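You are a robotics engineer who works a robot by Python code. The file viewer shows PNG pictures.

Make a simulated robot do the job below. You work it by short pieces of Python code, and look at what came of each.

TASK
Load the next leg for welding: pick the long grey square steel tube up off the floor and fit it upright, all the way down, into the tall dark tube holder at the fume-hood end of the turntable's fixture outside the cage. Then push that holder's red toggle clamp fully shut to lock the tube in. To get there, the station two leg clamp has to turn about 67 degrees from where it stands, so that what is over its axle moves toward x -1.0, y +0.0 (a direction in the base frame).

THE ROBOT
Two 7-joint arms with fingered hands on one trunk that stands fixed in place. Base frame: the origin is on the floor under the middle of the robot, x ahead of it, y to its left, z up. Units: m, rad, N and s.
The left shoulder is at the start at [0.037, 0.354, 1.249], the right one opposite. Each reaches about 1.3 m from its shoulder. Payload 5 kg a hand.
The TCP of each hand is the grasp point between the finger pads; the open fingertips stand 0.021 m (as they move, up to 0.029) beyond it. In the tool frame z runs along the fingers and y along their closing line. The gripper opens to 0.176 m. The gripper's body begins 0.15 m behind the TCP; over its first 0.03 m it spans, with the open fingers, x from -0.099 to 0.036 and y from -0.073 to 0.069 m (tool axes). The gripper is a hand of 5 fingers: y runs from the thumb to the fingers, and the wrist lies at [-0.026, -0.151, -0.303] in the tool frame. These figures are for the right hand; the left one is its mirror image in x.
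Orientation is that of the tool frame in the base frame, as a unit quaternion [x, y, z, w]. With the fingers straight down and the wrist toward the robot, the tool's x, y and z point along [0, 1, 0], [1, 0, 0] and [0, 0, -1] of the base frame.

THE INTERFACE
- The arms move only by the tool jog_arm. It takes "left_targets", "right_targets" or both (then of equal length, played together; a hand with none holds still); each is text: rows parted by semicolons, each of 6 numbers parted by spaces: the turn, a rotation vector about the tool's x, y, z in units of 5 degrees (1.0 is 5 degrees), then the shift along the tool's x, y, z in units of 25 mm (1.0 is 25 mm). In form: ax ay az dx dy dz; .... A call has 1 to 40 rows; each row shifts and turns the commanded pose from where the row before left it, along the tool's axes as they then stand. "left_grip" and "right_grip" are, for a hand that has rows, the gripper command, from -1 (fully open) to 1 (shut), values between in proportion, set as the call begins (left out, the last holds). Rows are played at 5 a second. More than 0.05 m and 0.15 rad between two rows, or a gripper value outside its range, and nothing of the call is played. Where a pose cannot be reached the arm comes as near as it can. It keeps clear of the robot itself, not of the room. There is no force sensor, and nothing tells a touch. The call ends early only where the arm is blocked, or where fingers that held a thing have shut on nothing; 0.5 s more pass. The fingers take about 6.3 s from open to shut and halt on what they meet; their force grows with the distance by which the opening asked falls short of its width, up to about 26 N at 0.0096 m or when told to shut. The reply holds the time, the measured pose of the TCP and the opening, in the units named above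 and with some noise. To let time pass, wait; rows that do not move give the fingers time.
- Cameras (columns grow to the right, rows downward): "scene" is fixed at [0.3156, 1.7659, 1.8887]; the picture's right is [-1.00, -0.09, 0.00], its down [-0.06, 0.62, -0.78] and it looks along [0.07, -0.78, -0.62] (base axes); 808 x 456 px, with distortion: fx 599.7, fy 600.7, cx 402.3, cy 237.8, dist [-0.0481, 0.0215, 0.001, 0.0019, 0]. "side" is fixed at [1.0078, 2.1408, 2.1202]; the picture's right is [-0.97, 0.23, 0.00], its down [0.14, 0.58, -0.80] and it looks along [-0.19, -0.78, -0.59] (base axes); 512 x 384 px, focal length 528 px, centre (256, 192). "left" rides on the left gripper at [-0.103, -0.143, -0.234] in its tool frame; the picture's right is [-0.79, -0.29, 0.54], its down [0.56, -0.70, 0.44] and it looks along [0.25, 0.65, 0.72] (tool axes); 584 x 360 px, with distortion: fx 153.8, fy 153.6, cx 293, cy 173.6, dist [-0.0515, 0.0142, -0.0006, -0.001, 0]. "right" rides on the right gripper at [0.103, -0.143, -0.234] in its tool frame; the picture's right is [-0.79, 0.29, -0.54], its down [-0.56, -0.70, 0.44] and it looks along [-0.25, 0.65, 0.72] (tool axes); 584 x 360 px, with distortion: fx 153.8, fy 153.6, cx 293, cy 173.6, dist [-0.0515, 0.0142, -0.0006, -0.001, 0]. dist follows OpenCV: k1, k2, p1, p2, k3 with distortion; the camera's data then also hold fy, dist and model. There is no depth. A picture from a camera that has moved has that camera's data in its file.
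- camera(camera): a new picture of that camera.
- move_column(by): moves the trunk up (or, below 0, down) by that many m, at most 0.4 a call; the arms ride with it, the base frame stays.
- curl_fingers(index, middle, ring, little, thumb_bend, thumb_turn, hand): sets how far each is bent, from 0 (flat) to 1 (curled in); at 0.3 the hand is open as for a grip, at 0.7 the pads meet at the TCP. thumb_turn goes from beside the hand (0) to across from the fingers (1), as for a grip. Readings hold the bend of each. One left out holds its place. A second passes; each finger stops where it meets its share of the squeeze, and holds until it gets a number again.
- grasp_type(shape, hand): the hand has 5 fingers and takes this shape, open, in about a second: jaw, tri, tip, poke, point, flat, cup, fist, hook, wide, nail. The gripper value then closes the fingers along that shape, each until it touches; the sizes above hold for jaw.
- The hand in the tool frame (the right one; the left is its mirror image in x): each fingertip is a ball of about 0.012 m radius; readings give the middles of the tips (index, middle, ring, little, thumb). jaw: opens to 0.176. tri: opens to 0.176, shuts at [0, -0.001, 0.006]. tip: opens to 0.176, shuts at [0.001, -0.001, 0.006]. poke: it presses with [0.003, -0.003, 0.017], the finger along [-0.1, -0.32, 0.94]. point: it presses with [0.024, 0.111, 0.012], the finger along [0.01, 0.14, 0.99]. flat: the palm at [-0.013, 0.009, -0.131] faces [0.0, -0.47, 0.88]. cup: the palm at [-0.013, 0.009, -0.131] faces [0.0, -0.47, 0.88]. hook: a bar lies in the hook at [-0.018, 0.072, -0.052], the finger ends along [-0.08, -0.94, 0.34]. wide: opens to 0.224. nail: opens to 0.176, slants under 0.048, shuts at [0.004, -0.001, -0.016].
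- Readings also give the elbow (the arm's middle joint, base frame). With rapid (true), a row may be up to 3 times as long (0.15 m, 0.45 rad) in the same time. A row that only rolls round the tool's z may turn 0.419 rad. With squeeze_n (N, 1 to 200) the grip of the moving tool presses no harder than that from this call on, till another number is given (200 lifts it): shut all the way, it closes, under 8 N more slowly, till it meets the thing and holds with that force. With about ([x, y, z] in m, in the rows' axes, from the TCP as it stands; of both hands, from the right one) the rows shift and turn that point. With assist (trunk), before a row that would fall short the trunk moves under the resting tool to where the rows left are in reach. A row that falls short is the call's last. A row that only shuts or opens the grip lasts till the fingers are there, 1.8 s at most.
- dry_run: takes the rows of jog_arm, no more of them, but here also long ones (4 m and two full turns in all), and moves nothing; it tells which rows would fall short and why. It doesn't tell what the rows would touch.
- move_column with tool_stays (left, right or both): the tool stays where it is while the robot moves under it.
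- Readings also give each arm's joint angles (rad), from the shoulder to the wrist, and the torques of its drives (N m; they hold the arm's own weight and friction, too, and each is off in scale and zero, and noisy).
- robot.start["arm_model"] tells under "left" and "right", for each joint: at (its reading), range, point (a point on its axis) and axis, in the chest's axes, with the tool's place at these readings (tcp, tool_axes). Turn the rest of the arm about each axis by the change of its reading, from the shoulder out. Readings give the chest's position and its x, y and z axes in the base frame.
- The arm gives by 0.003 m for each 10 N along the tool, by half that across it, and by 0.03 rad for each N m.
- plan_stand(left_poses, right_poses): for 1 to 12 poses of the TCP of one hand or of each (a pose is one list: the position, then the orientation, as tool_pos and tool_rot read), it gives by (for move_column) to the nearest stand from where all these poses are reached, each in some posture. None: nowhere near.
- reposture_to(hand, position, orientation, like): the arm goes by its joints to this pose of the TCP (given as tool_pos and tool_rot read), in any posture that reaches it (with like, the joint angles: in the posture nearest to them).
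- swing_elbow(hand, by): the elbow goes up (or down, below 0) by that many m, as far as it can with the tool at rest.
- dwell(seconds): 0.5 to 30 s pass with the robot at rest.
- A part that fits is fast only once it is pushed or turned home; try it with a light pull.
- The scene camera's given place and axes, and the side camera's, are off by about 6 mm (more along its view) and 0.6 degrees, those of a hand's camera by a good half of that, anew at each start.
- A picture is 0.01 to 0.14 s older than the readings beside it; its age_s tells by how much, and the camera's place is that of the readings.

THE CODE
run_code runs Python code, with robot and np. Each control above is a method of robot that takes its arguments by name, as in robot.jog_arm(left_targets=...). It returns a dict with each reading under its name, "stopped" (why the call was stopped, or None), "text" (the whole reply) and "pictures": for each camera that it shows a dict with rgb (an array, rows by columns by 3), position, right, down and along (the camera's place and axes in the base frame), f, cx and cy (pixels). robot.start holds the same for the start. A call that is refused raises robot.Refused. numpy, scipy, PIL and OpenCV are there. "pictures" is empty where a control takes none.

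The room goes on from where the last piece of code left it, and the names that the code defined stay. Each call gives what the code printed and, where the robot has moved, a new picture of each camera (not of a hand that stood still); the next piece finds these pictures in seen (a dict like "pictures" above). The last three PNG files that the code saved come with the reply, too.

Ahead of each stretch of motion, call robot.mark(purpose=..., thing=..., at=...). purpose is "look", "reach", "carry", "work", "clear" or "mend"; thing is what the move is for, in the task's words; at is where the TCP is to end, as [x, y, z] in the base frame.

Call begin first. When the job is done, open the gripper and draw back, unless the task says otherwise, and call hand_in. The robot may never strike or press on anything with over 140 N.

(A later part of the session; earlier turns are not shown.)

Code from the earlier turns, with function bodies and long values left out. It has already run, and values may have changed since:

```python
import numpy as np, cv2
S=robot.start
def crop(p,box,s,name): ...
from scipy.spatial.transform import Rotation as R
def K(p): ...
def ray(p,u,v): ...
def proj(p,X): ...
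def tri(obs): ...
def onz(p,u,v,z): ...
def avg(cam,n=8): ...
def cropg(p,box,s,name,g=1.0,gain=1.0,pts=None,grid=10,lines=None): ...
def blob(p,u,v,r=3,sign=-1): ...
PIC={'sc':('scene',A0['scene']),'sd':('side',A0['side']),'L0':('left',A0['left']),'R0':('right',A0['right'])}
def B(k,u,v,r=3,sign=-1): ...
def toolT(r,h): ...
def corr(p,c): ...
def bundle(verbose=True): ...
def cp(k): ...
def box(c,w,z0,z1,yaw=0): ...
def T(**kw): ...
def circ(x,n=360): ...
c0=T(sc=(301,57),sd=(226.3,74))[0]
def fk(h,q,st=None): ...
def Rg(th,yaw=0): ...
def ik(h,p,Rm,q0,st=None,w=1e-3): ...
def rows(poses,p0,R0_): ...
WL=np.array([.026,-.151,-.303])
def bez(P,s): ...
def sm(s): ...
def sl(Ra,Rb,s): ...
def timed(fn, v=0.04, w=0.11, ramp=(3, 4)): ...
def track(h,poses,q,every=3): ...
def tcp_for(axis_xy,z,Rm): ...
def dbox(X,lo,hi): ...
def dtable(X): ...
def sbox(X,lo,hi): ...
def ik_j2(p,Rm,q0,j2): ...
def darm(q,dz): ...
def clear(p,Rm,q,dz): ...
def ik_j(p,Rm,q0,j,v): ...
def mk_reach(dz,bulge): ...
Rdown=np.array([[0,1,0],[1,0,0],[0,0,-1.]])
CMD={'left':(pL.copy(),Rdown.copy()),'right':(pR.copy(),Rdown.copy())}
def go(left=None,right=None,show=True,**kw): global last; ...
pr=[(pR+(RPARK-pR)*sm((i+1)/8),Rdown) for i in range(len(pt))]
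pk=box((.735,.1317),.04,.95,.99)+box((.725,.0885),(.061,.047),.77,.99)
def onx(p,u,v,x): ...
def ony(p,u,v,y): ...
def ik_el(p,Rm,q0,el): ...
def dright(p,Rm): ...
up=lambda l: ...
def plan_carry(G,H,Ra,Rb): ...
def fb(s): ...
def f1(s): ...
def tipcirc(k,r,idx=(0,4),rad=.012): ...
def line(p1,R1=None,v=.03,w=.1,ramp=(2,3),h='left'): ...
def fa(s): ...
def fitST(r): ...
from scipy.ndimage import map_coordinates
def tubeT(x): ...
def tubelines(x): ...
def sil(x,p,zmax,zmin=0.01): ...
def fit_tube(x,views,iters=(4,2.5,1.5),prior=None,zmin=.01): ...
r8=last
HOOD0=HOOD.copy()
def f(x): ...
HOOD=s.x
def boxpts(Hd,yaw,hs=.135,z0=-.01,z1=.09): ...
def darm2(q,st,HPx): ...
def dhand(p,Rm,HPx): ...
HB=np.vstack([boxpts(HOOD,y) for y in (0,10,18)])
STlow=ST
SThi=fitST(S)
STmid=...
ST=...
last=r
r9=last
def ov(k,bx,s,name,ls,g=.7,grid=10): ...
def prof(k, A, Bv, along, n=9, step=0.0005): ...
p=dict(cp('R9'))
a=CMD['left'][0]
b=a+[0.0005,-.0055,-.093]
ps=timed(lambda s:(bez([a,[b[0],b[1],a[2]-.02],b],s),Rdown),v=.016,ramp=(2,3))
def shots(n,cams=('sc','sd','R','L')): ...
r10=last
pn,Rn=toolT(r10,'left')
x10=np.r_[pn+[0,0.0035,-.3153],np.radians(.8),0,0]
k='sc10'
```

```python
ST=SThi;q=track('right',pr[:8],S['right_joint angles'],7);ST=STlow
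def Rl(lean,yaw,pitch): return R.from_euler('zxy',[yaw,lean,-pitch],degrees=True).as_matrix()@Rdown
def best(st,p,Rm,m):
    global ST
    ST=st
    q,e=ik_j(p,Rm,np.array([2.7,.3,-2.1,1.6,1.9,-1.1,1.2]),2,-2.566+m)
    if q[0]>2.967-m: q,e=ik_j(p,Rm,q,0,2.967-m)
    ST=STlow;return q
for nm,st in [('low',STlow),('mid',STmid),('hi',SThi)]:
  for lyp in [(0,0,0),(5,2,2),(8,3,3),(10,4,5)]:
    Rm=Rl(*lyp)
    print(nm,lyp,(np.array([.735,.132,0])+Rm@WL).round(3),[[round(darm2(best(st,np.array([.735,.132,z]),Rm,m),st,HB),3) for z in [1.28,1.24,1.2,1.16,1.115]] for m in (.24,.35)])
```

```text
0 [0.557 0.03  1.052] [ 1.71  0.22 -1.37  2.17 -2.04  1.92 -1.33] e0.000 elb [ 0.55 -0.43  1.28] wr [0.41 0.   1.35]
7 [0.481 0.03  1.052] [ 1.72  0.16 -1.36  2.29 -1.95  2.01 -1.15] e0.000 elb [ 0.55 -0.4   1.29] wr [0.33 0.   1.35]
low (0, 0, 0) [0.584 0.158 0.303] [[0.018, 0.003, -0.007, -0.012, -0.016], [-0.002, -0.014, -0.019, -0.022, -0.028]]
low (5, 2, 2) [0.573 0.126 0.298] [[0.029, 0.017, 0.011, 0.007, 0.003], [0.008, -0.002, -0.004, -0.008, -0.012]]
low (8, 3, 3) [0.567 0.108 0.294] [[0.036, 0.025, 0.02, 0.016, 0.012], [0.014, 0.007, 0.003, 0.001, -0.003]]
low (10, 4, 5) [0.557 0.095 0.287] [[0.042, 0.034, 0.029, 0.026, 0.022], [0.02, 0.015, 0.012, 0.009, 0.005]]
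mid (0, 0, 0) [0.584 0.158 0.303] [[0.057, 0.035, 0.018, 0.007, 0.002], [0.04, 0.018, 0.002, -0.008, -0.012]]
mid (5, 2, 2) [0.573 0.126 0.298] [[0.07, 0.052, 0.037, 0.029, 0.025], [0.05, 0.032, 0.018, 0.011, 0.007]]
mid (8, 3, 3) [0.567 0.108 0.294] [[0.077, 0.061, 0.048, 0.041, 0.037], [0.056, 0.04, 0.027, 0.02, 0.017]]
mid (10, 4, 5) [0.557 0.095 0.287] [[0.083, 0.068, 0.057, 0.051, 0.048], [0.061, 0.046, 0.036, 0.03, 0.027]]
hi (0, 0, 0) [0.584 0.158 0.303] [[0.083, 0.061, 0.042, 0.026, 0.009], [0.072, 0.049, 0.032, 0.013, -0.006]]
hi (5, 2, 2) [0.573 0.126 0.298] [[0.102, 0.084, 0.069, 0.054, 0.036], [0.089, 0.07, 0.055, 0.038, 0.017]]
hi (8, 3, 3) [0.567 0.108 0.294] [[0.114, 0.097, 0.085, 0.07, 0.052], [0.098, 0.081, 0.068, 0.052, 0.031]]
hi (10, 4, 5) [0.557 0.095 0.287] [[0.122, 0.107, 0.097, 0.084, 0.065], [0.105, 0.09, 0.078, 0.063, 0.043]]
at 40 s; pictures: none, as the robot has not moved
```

```python
robot.mark(purpose='carry',thing='long grey square steel tube',at=[.735,.132,1.115])
r=robot.move_column(by=0.2,tool_stays='both');last=r;print(r['text'])
ST=fitST(r);SH=fk('left',r['left_joint angles'],ST)[2][1]
print('forearm',darm2(r['left_joint angles'],ST,HB))
pn,Rn=toolT(r,'left')
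for j3 in [-2.1,-2.2,-2.3,-2.4]:
    q,e=ik_j(pn,Rn,np.array(r['left_joint angles']),2,j3);print(q.round(2),round(fk('left',q,ST)[2][3][2]-fk('left',r['left_joint angles'],ST)[2][3][2],3),darm2(q,ST,HB))
```

```text
t: 44.0
left_tool_pos: [0.7361, 0.1296, 1.3181]
left_tool_rot: [0.705, 0.709, -0.002, -0.001]
left_grip_width: 0.0309
left_shape: tip
left_bend: [0.64, 1.0, 1.0, 1.0, 0.62, 1.0]
left_fingertips: [[-0.0016, 0.0252, 0.0067], [0.0139, -0.0045, -0.102], [0.0437, -0.0077, -0.1149], [0.0649, -0.0096, -0.1225], [0.0015, -0.0296, 0.004]]
left_joint angles: [2.454, 0.503, -1.82, 1.726, 1.688, -1.384, 1.197]
left_joint torques: [54.78, 3.56, 24.91, -21.48, -4.93, 2.16, 0.12]
left_elbow: [0.3539, 0.565, 1.5743]
right_tool_pos: [0.4781, 0.0302, 0.8512]
right_tool_rot: [0.707, 0.707, 0.0, 0.001]
right_grip_width: 0.1755
right_shape: jaw
right_bend: [0.3, 0.3, 0.3, 0.3, 0.3, 0.97]
right_fingertips: [[0.0113, 0.0996, 0.0056], [-0.0192, 0.0992, 0.0066], [-0.0478, 0.1008, -0.0003], [-0.0752, 0.0982, -0.0322], [0.0001, -0.1006, 0.0042]]
right_joint angles: [1.756, 0.115, -1.876, 2.3, -2.206, 1.679, -0.908]
right_joint torques: [50.62, 0.58, 35.49, -0.58, -5.33, 2.11, 0.2]
right_elbow: [0.5335, -0.3777, 1.2931]
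trunk travel left (down, up): [-0.408, 0.393]
chest position: [0.0342, 0.0, 1.249]
chest axes: [[0.9967, -0.0001, -0.0808], [0.0001, 1.0, -0.0001], [0.0808, 0.0001, 0.9967]]
[ 0.0181  0.0001 -0.001  -0.      0.0137  0.0006] [-0.0007  0.0001  0.0001  0.0003  0.0008 -0.0005  0.0007 -0.0001 -0.0001
 -0.0002  0.0004  0.0002]
forearm 0.0792526028591002
[ 2.66  0.43 -2.1   1.73  1.87 -1.17  1.15] 0.065 0.10118659880371274
[ 2.73  0.38 -2.2   1.73  1.95 -1.09  1.12] 0.087 0.10777112896848602
[ 2.8   0.33 -2.3   1.73  2.03 -1.01  1.08] 0.107 0.11493035169670487
[ 2.86  0.27 -2.4   1.73  2.14 -0.93  1.03] 0.126 0.12224827632434815
at 44 s; pictures: scene, side
```

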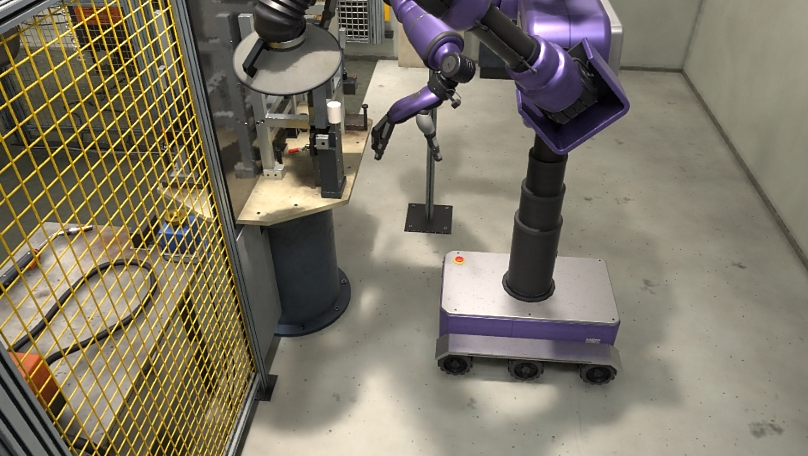

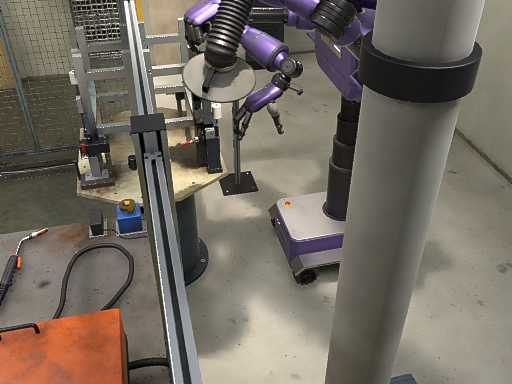

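```python
shots(11);r11=last
def edge(k,v0,v1,u0,u1):
    g=PIC[k][1]['rgbf'][v0:v1,u0:u1].mean((0,2));x=np.arange(0,len(g)-1,.05);gi=map_coordinates(g,[x],order=3,mode='nearest');return round(u0+x[gi.argmin()],2)
tm=PIC['sc'][1]['rgb'][32:78,252:285]
for k,t in [('sc',0),('sc1',9),('sc2',14),('sc4',19),('sc5',20),('sc7',28),('sc8',36),('sc9',38),('sc10',40),('sc11',44)]:
    a=cv2.resize(PIC[k][1]['rgb'][25:90,230:295],None,fx=8,fy=8,interpolation=cv2.INTER_CUBIC);b=cv2.resize(tm,None,fx=8,fy=8,interpolation=cv2.INTER_CUBIC)
    m=cv2.matchTemplate(a,b,cv2.TM_CCOEFF_NORMED);j,i=np.unravel_index(m.argmax(),m.shape);print(k,t,i/8+230-252,j/8+25-32)
cropg(cp('L11'),(0,100,300,360),4,'a.png',g=.6,grid=20)
cropg(cp('sd11'),(170,0,512,150),3.5,'b.png',g=.8,grid=20)
cropg(cp('sc11'),(220,0,660,160),2.7,'c.png',g=.8,grid=20)
```

```text
sc 0 0.0 0.0
sc1 9 0.0 0.0
sc2 14 0.0 0.0
sc4 19 0.0 0.0
sc5 20 0.0 0.0
sc7 28 0.0 0.0
sc8 36 -8.25 1.25
sc9 38 -8.25 1.25
sc10 40 -8.25 1.25
sc11 44 -13.875 2.875
at 44 s; pictures: a.png, b.png, c.png
```

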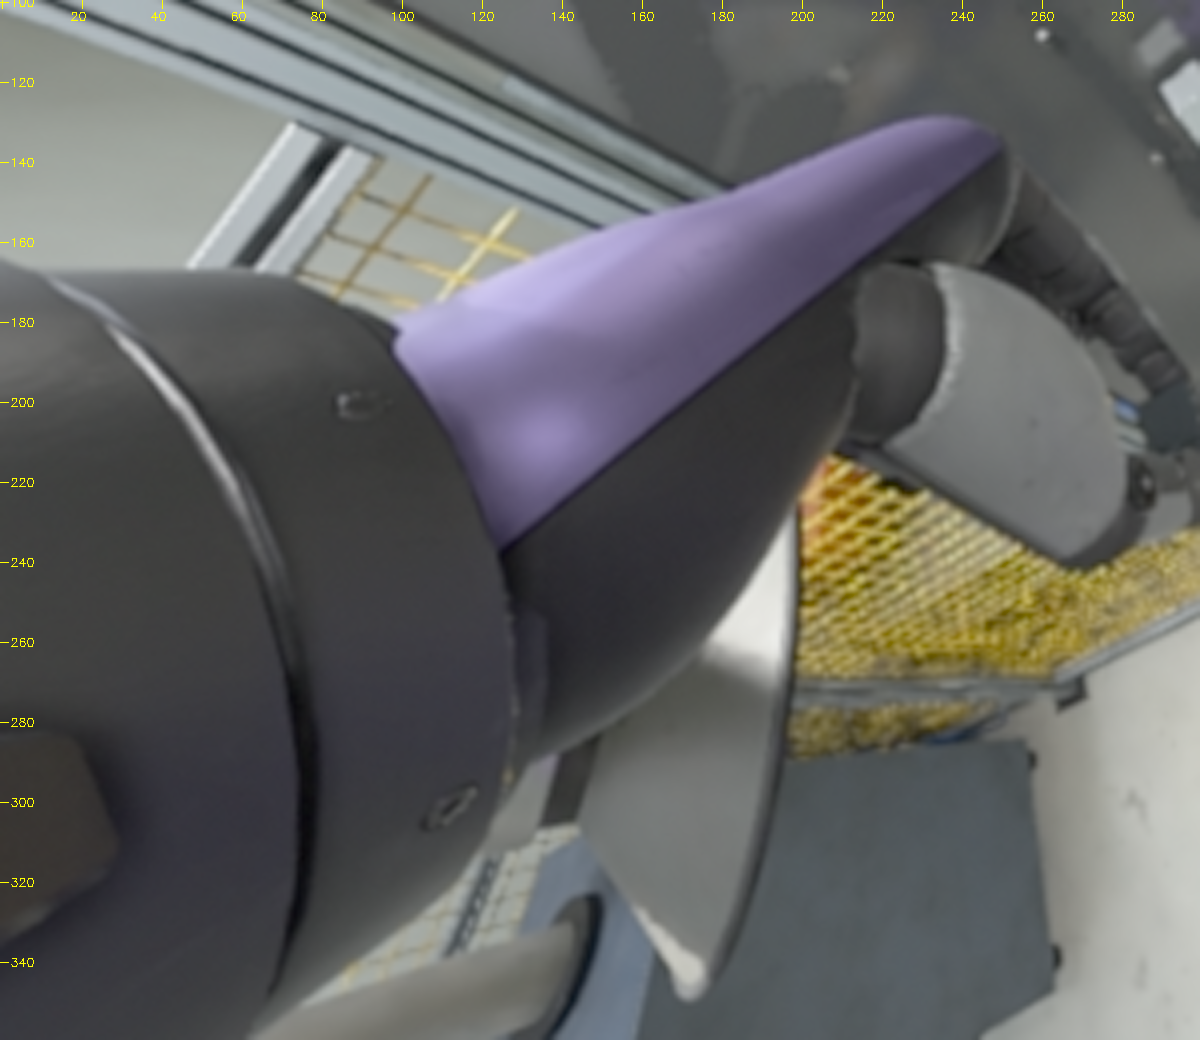

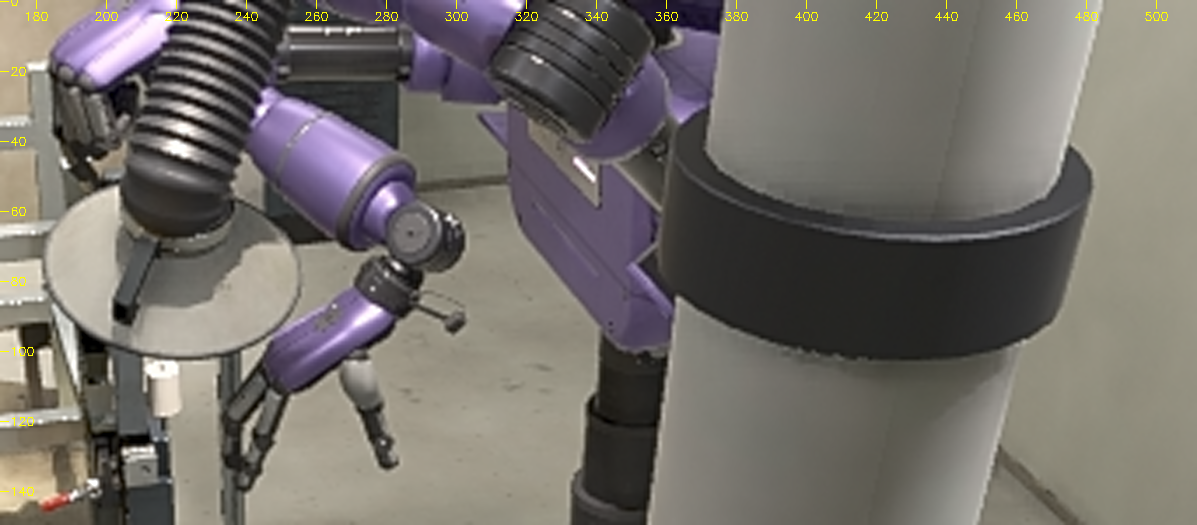

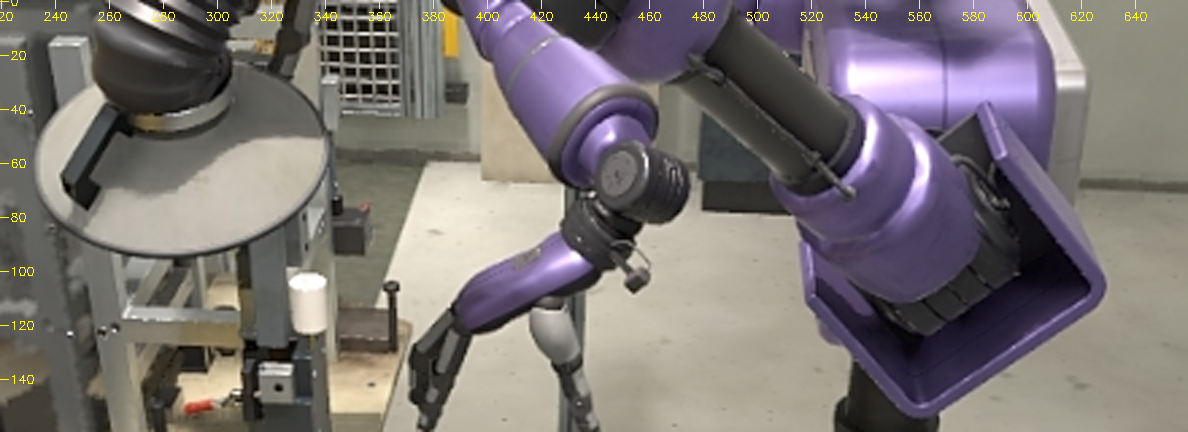

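```python
HOOD1=HOOD.copy()
rim={'sc11':[(232.3,62),(342,55),(284,95)],'sd11':[(181.8,74),(255.5,77),(224,102.3)]}
d1=HOOD1[:3]-HOOD0[:3]
c2=T(sc11=(301-13.9,57+2.4),sd11=(218.6,77.3))[0];d2=c2-c0;print(d1,d2)
HOOD=HOOD1.copy();HOOD[:3]=HOOD0[:3]+[d2[0],d2[1],0]
def fore(q,st):
    P=fk('left',q,st)[2];a=P[4]-P[5];a/=np.linalg.norm(a)
    u=np.cross(a,[0,0,1]);u/=np.linalg.norm(u);v=np.cross(a,u);an=np.linspace(0,6.28,36)
    tt=np.linspace(-.04,.48,53);rr=np.interp(tt,[-.04,0,.06,.08,.2,.27,.4,.48],[.04,.06,.055,.078,.068,.055,.062,.07])
    return np.vstack([P[5]+a*t+r_*(np.outer(np.cos(an),u)+np.outer(np.sin(an),v)) for t,r_ in zip(tt,rr)])
def outline(X,d): 
    X=X-d;return [round(X[np.abs(X[:,1]-y)<.006,0].max(),3) if (np.abs(X[:,1]-y)<.006).any() else 0 for y in YS]
YS=[.22,.25,.28,.31,.35,.40,.45,.5,.55]
print('y',YS)
print('t36',outline(fore(r8['left_joint angles'],STlow),d1))
print('t40',outline(fore(r10['left_joint angles'],STlow),d1))
print('t44',outline(fore(r11['left_joint angles'],ST),d2))
for lyp in [(0,0,0),(7,2,2)]:
  for j3 in [-2.1,-2.3,-2.45]:
    for z in [1.318,1.21,1.115]:
        q,e=ik_j(np.array([.735,.13,z]),Rl(*lyp),np.array(r11['left_joint angles']),2,j3);print(lyp,j3,z,outline(fore(q,ST),d2))
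for r_ in [r8,r9,r10,r11]: print(r_['left_joint torques'])
```

```text
[0.01874748 0.00768719 0.00117519] [ 0.0304  0.015  -0.0018]
y [0.22, 0.25, 0.28, 0.31, 0.35, 0.4, 0.45, 0.5, 0.55]
t36 [0.613, 0.607, 0.591, 0.571, 0.544, 0.518, 0.498, 0.481, 0]
t40 [0.598, 0.604, 0.586, 0.567, 0.543, 0.505, 0.484, 0.462, 0.443]
t44 [0.583, 0.596, 0.576, 0.562, 0.538, 0.504, 0.484, 0.463, 0.446]
(0, 0, 0) -2.1 1.318 [0.568, 0.577, 0.559, 0.535, 0.505, 0.457, 0.427, 0.398, 0.375]
(0, 0, 0) -2.1 1.21 [0.582, 0.589, 0.569, 0.553, 0.528, 0.49, 0.467, 0.444, 0.426]
(0, 0, 0) -2.1 1.115 [0.594, 0.596, 0.581, 0.567, 0.548, 0.518, 0.501, 0.484, 0.47]
(0, 0, 0) -2.3 1.318 [0.565, 0.563, 0.535, 0.507, 0.463, 0.412, 0.371, 0.336, 0.301]
(0, 0, 0) -2.3 1.21 [0.573, 0.576, 0.552, 0.528, 0.49, 0.446, 0.417, 0.385, 0.358]
(0, 0, 0) -2.3 1.115 [0.588, 0.585, 0.566, 0.546, 0.516, 0.482, 0.458, 0.436, 0.416]
(0, 0, 0) -2.45 1.318 [0.556, 0.551, 0.518, 0.476, 0.415, 0.357, 0.31, 0.264, 0]
(0, 0, 0) -2.45 1.21 [0.564, 0.563, 0.531, 0.497, 0.448, 0.397, 0.358, 0.32, 0]
(0, 0, 0) -2.45 1.115 [0.583, 0.572, 0.544, 0.517, 0.475, 0.439, 0.407, 0.379, 0]
(7, 2, 2) -2.1 1.318 [0.564, 0.541, 0.517, 0.5, 0.46, 0.431, 0.408, 0.381, 0.36]
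(7, 2, 2) -2.1 1.21 [0.573, 0.555, 0.539, 0.522, 0.494, 0.471, 0.45, 0.431, 0.415]
(7, 2, 2) -2.1 1.115 [0.583, 0.571, 0.557, 0.544, 0.521, 0.504, 0.492, 0.479, 0.469]
(7, 2, 2) -2.3 1.318 [0.546, 0.516, 0.486, 0.456, 0.412, 0.372, 0.338, 0.305, 0]
(7, 2, 2) -2.3 1.21 [0.557, 0.532, 0.509, 0.481, 0.446, 0.415, 0.386, 0.361, 0]
(7, 2, 2) -2.3 1.115 [0.567, 0.549, 0.53, 0.505, 0.479, 0.459, 0.437, 0.418, 0]
(7, 2, 2) -2.45 1.318 [0.531, 0.489, 0.451, 0.402, 0.356, 0.308, 0.262, 0, 0]
(7, 2, 2) -2.45 1.21 [0.539, 0.506, 0.473, 0.432, 0.393, 0.351, 0.314, 0, 0]
(7, 2, 2) -2.45 1.115 [0.551, 0.524, 0.491, 0.46, 0.432, 0.401, 0.37, 0, 0]
[56.73, 7.97, 19.52, -14.37, -4.98, 4.6, 0.16]
[53.07, 10.06, 15.66, -28.25, -4.51, 4.95, 0.07]
[51.57, 4.75, 20.98, -21.73, -4.69, 3.22, 0.04]
[54.78, 3.56, 24.91, -21.48, -4.93, 2.16, 0.12]
at 44 s; pictures: none, as the robot has not moved
```

```python
STnow=ST;q=np.array(r10['left_joint angles'])
for s in np.linspace(0,1,6):
    st={'chest position':STlow['chest position']*(1-s)+STnow['chest position']*s,'chest axes':sl(STlow['chest axes'].T,STnow['chest axes'].T,s).T}
    ST=st;q,e=ik('left',pn,Rdown,q,st);print(round(s,1),q.round(2),fk('left',q,st)[2][3].round(3),outline(fore(q,st),d2))
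ST=STnow
for uv in [(152,294),(140,298),(130,297)]:
    print(uv,[ony(cp('L1'),*uv,y) for y in (.45,.5,.55,.6)])
for uv in [(231,37),(236,18),(241,0)]:
    print(uv,[ony(cp('sd'),*uv,y) for y in (.35,.4,.45,.5,.55,.6)])
cropg(cp('L1'),(0,170,330,360),3.5,'a.png',g=.7,grid=20)
cropg(cp('L8'),(0,0,330,360),3,'b.png',g=.5,grid=20)
X=fore(r11['left_joint angles'],ST)
ov('sd11',(170,0,400,110),5,'c.png',[X[i*36:(i+1)*36] for i in range(0,53,4)],g=.8,grid=20)
```

```text
0.0 [ 2.73  0.4  -1.67  1.39  1.82 -1.63  0.98] [0.378 0.517 1.42 ] [0.589, 0.588, 0.569, 0.553, 0.528, 0.49, 0.469, 0.447, 0.428]
0.2 [ 2.67  0.43 -1.69  1.47  1.8  -1.58  1.03] [0.377 0.531 1.449] [0.587, 0.59, 0.573, 0.555, 0.532, 0.494, 0.473, 0.452, 0.434]
0.4 [ 2.62  0.46 -1.72  1.55  1.78 -1.53  1.07] [0.377 0.543 1.478] [0.585, 0.59, 0.574, 0.557, 0.535, 0.498, 0.477, 0.455, 0.438]
0.6 [ 2.56  0.48 -1.75  1.62  1.75 -1.48  1.11] [0.376 0.552 1.508] [0.585, 0.594, 0.574, 0.56, 0.536, 0.501, 0.478, 0.46, 0.441]
0.8 [ 2.51  0.49 -1.78  1.68  1.72 -1.43  1.16] [0.376 0.559 1.538] [0.581, 0.594, 0.575, 0.56, 0.537, 0.502, 0.482, 0.461, 0.444]
1.0 [ 2.45  0.51 -1.82  1.73  1.68 -1.38  1.2 ] [0.376 0.565 1.567] [0.582, 0.595, 0.576, 0.561, 0.538, 0.503, 0.484, 0.466, 0.446]
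(152, 294) [array([0.61  , 0.45  , 1.4388]), array([0.4654, 0.5   , 1.2497]), array([0.3207, 0.55  , 1.0607]), array([0.1761, 0.6   , 0.8716])]
(140, 298) [array([0.5971, 0.45  , 1.4847]), array([0.4554, 0.5   , 1.285 ]), array([0.3138, 0.55  , 1.0854]), array([0.1721, 0.6   , 0.8858])]
(130, 297) [array([0.5404, 0.45  , 1.4603]), array([0.4118, 0.5   , 1.2663]), array([0.2832, 0.55  , 1.0723]), array([0.1545, 0.6   , 0.8783])]
(231, 37) [array([0.6644, 0.35  , 1.4473]), array([0.674 , 0.4   , 1.4661]), array([0.6836, 0.45  , 1.4849]), array([0.6932, 0.5   , 1.5036]), array([0.7027, 0.55  , 1.5224]), array([0.7123, 0.6   , 1.5412])]
(236, 18) [array([0.6449, 0.35  , 1.5128]), array([0.655 , 0.4   , 1.5297]), array([0.6652, 0.45  , 1.5467]), array([0.6753, 0.5   , 1.5637]), array([0.6854, 0.55  , 1.5806]), array([0.6955, 0.6   , 1.5976])]
(241, 0) [array([0.6262, 0.35  , 1.5725]), array([0.6368, 0.4   , 1.5878]), array([0.6475, 0.45  , 1.6031]), array([0.6581, 0.5   , 1.6184]), array([0.6688, 0.55  , 1.6337]), array([0.6794, 0.6   , 1.649 ])]
at 44 s; pictures: a.png, b.png, c.png
```

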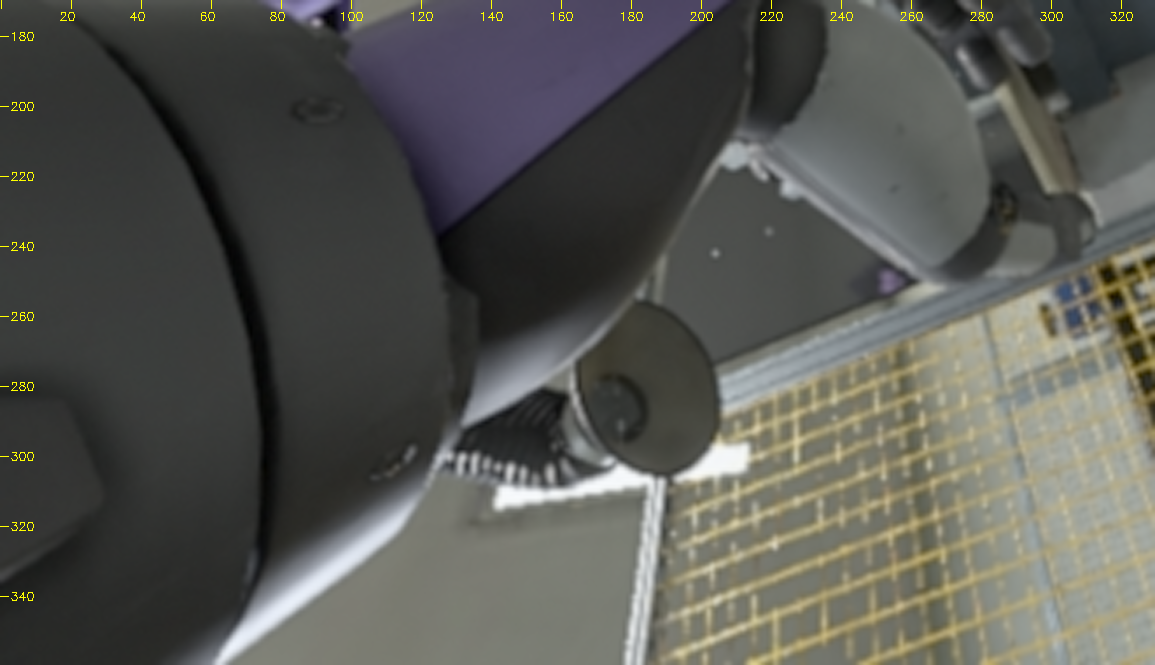

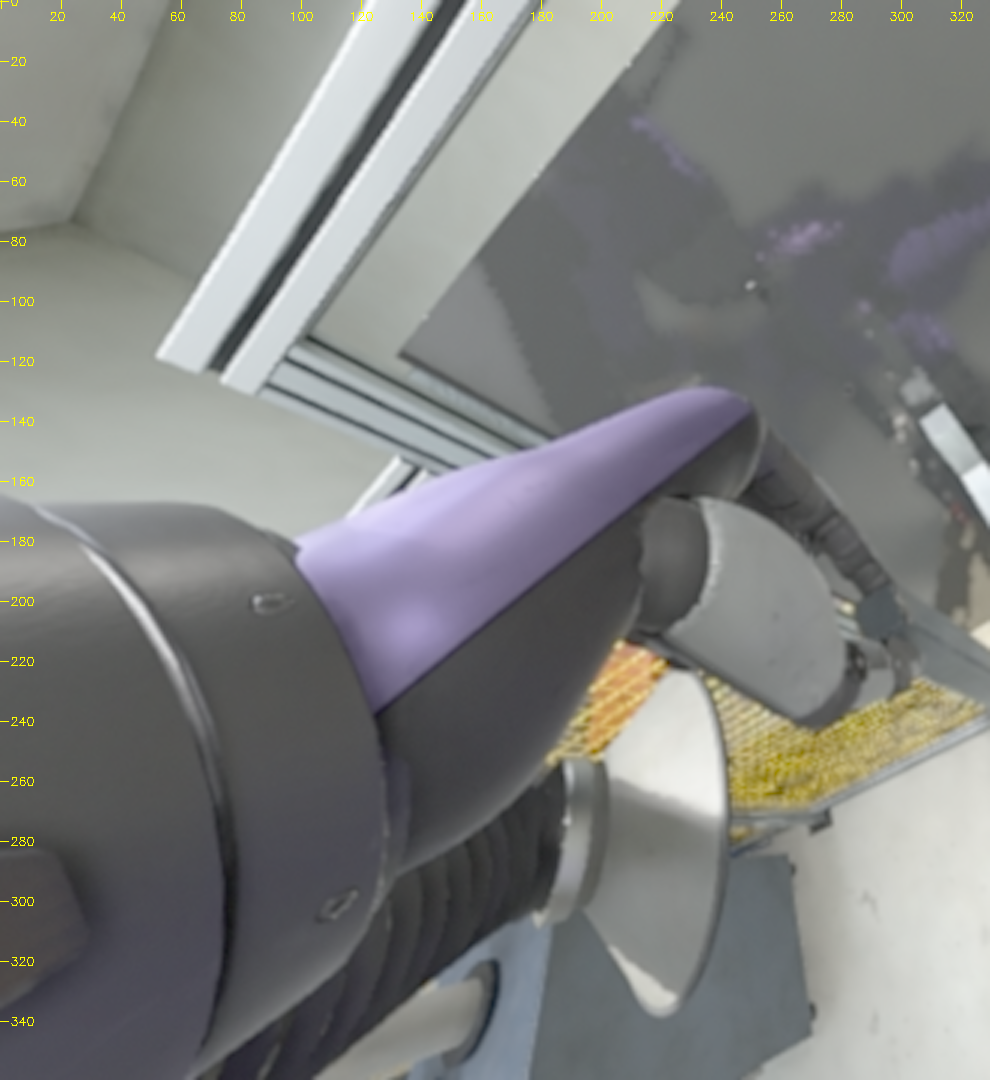

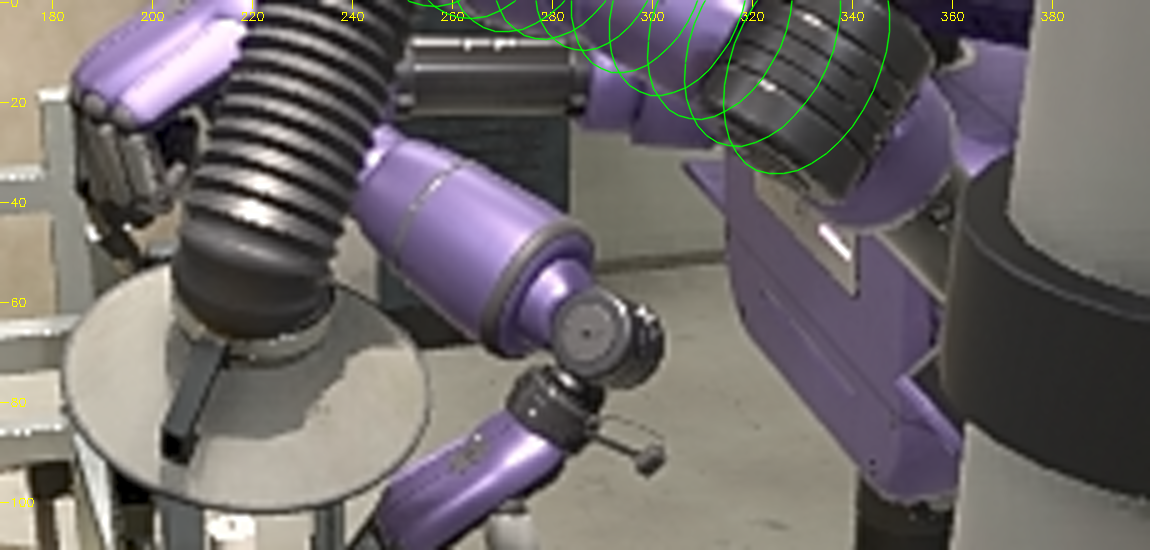

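```python
r=robot.swing_elbow(hand='left',by=0.115);last=r
print('\n'.join(l for l in r['text'].split('\n') if not l.startswith('right')))
shots(12);r12=last
def hoodshift(k):
    a=cv2.resize(PIC[k][1]['rgb'][25:90,225:295],None,fx=8,fy=8,interpolation=cv2.INTER_CUBIC);b=cv2.resize(tm,None,fx=8,fy=8,interpolation=cv2.INTER_CUBIC)
    m=cv2.matchTemplate(a,b,cv2.TM_CCOEFF_NORMED);j,i=np.unravel_index(m.argmax(),m.shape);return (i/8+225-252,j/8+25-32)
print('hood',hoodshift('sc12'),outline(fore(r['left_joint angles'],ST),d2))
pn,Rn=toolT(r12,'left')
x12=np.r_[pn+[0,0.0035,-.3153],np.radians(.8),0,0]
ov('sc12',(300,80,350,150),14,'a.png',tubelines(x12)+pk,g=.7);ov('R12',(290,0,400,100),9,'b.png',tubelines(x12)+pk,g=.7);ov('sd12',(185,95,230,150),16,'c.png',tubelines(x12)+pk,g=.7)
k='R12';print(k,'tube',prof(k,[.719,.105,1.092],[.719,.165,1.092],[0,0,.005]),prof(k,[.719,.105,1.005],[.719,.165,1.005],[0,0,.002]))
print('white',prof(k,[.696,.10,1.05],[.696,.165,1.05],[0,0,.015]))
k='sc12';print(k,'tube',prof(k,[.70,.148,1.09],[.77,.148,1.09],[0,0,.008]),prof(k,[.70,.148,1.015],[.77,.148,1.015],[0,0,.008]))
```

```text
t: 45.9
left_tool_pos: [0.7364, 0.1296, 1.3181]
left_tool_rot: [0.705, 0.709, -0.003, -0.003]
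left_grip_width: 0.0309
left_shape: tip
left_bend: [0.64, 1.0, 1.0, 1.0, 0.62, 1.0]
left_fingertips: [[-0.0016, 0.0252, 0.0067], [0.0139, -0.0045, -0.102], [0.0437, -0.0077, -0.1149], [0.0649, -0.0096, -0.1225], [-0.0001, -0.0296, 0.0052]]
left_joint angles: [2.826, 0.307, -2.344, 1.724, 2.08, -0.981, 1.056]
left_joint torques: [48.89, 7.39, 16.47, -30.79, -3.99, 2.96, 0.01]
left_elbow: [0.2405, 0.4787, 1.6883]
trunk travel left (down, up): [-0.408, 0.393]
chest position: [0.0348, -0.0003, 1.2486]
chest axes: [[0.9968, -0.0001, -0.0804], [0.0001, 1.0, -0.0002], [0.0804, 0.0002, 0.9968]]
hood (-14.0, 2.875) [0.565, 0.563, 0.533, 0.501, 0.451, 0.4, 0.357, 0.317, 0]
R12 tube [(0.1115, 7.9), (0.117, 15.6), (0.1245, 10.8), (0.129, 10.5), (0.134, 7.3), (0.1455, 7.5), (0.15, 40.1)] [(0.1155, 4.2), (0.1235, 22.5), (0.1275, 16.0), (0.131, 6.7), (0.1355, 9.2), (0.1465, 13.2), (0.1515, 7.1)]
white [(0.1095, 69.6), (0.151, 143.9)]
sc12 tube [(0.714, 90.1), (0.7195, 11.7), (0.755, 41.1)] [(0.7025, 14.8), (0.7085, 19.6), (0.7145, 4.4), (0.722, 25.4), (0.749, 3.5), (0.753, 14.0), (0.7585, 10.7), (0.765, 7.0)]
at 46 s; pictures: scene, side, a.png, b.png, c.png
```

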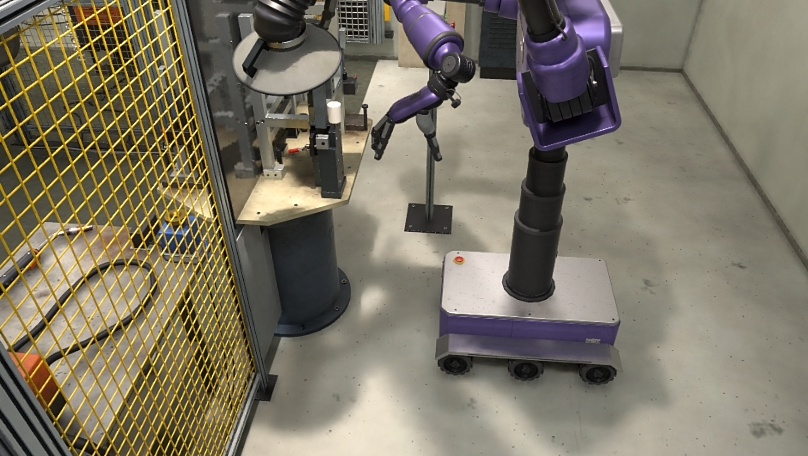

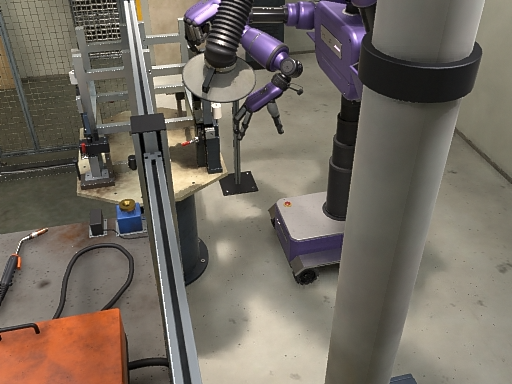

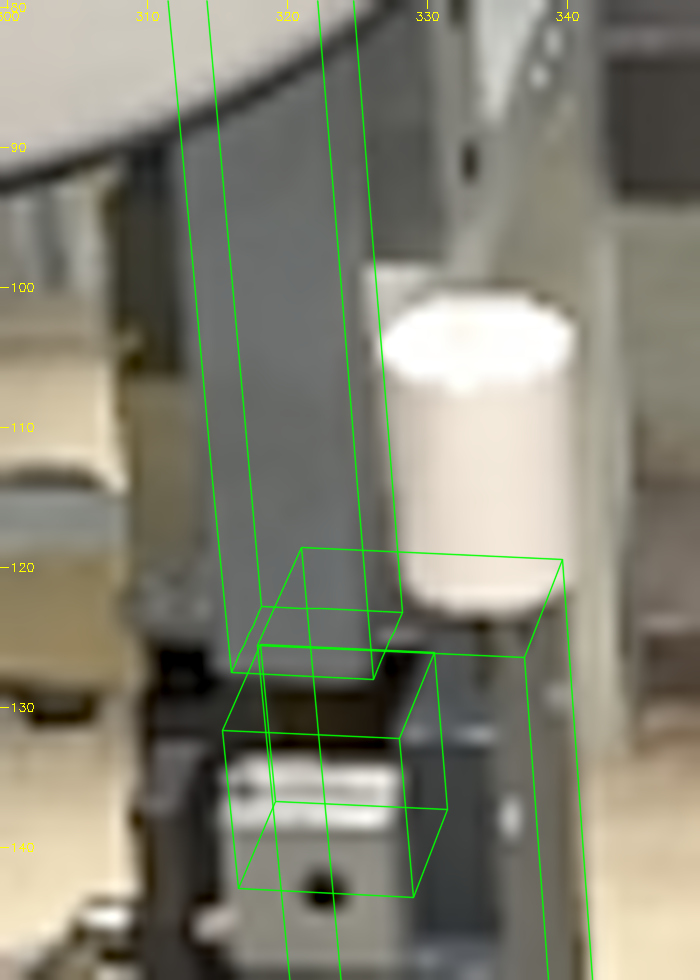

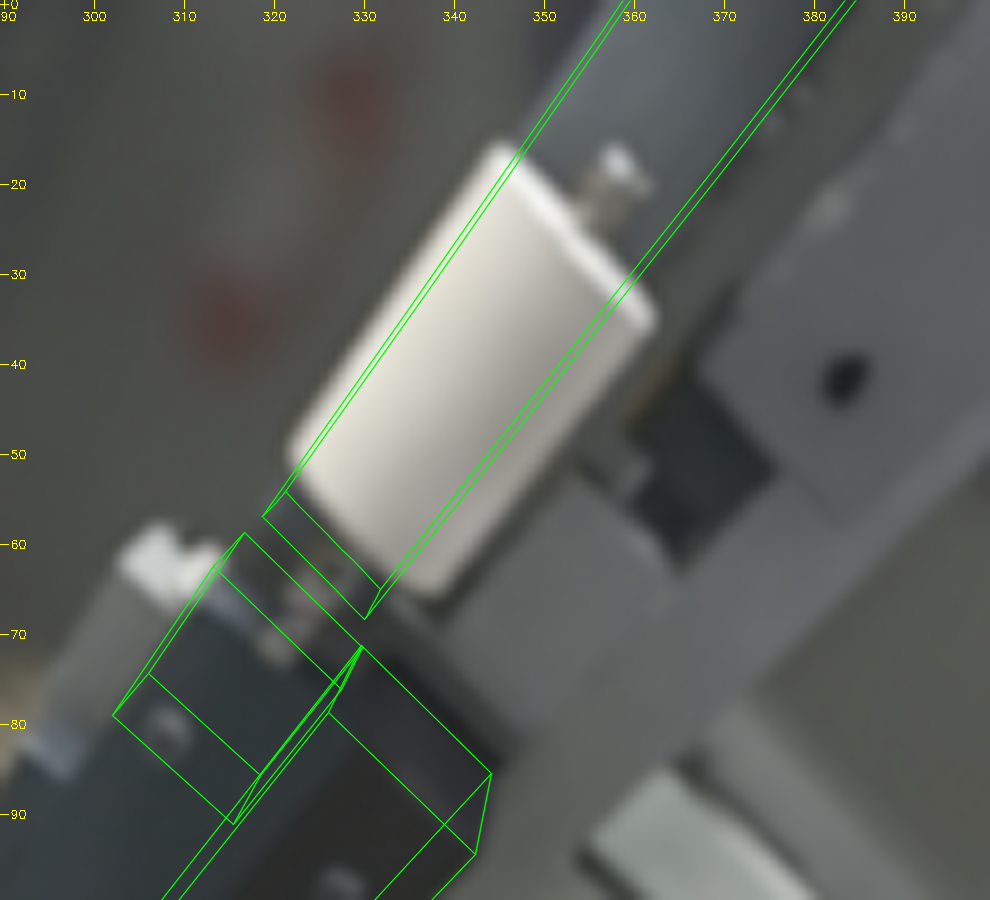

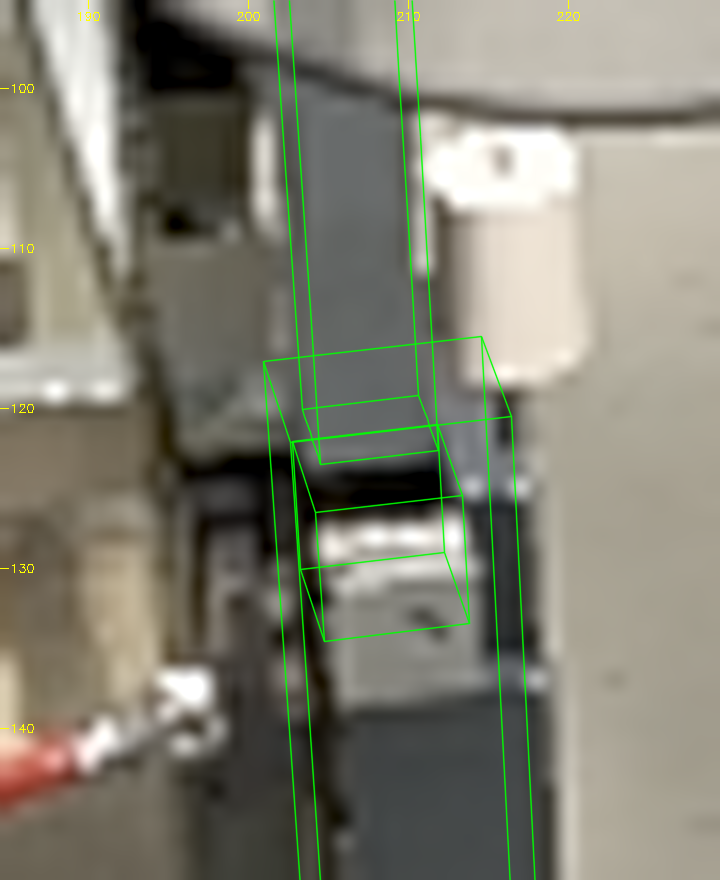

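```python
a=CMD['left'][0];R1_=Rl(0,0,-.45)
ps=[(a+[-.002,-.0015,-.001],Rl(0,0,-.25)),(a+[-.004,-.003,-.003],R1_)]+[(a+[-.004,-.003,-d],R1_) for d in [.007,.012,.018,.025,.033,.04,.044]]
r=go(ps)
shots(13);r13=last
print('hood',hoodshift('sc13'),outline(fore(r['left_joint angles'],ST),d2))
pn,Rn=toolT(r13,'left')
x13=np.r_[pn+[0.002,0.0035,-.3153],np.radians(.8),0,0]
ov('sc13',(300,80,350,150),14,'a.png',tubelines(x13)+pk,g=.7);ov('R13',(290,0,400,100),9,'b.png',tubelines(x13)+pk,g=.7);ov('L13',(265,180,385,265),9,'c.png',tubelines(x13),g=.7)
```

```text
left err mm [0.1 0.8 9.1] deg [ 0.08 -0.21  0.4 ]
stopped None
t: 48.1
left_tool_pos: [0.7316, 0.1243, 1.2841]
left_tool_rot: [0.705, 0.71, -0.001, -0.002]
left_grip_width: 0.0319
left_shape: tip
left_bend: [0.64, 1.0, 1.0, 1.0, 0.62, 1.0]
left_fingertips: [[-0.0003, 0.0253, 0.0065], [0.0139, -0.0045, -0.102], [0.0437, -0.0077, -0.1149], [0.0649, -0.0096, -0.1225], [-0.0013, -0.0286, 0.0054]]
left_joint angles: [2.646, 0.426, -2.124, 1.787, 1.826, -1.129, 1.22]
left_joint torques: [42.09, 2.05, 15.94, -20.93, -3.1, 1.15, -0.19]
left_elbow: [0.3043, 0.5322, 1.6346]
left joints allow a turn about the tool's z of: [2.618, -1.92]
trunk travel left (down, up): [-0.408, 0.393]
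chest position: [0.0335, -0.0009, 1.2496]
chest axes: [[0.9968, -0.0001, -0.0794], [0.0001, 1.0, 0.0], [0.0794, 0.0, 0.9968]]
hood (-14.0, 2.875) [0.572, 0.579, 0.556, 0.532, 0.502, 0.457, 0.434, 0.406, 0.38]
at 48 s; pictures: scene, left, side, a.png, b.png, c.png
```

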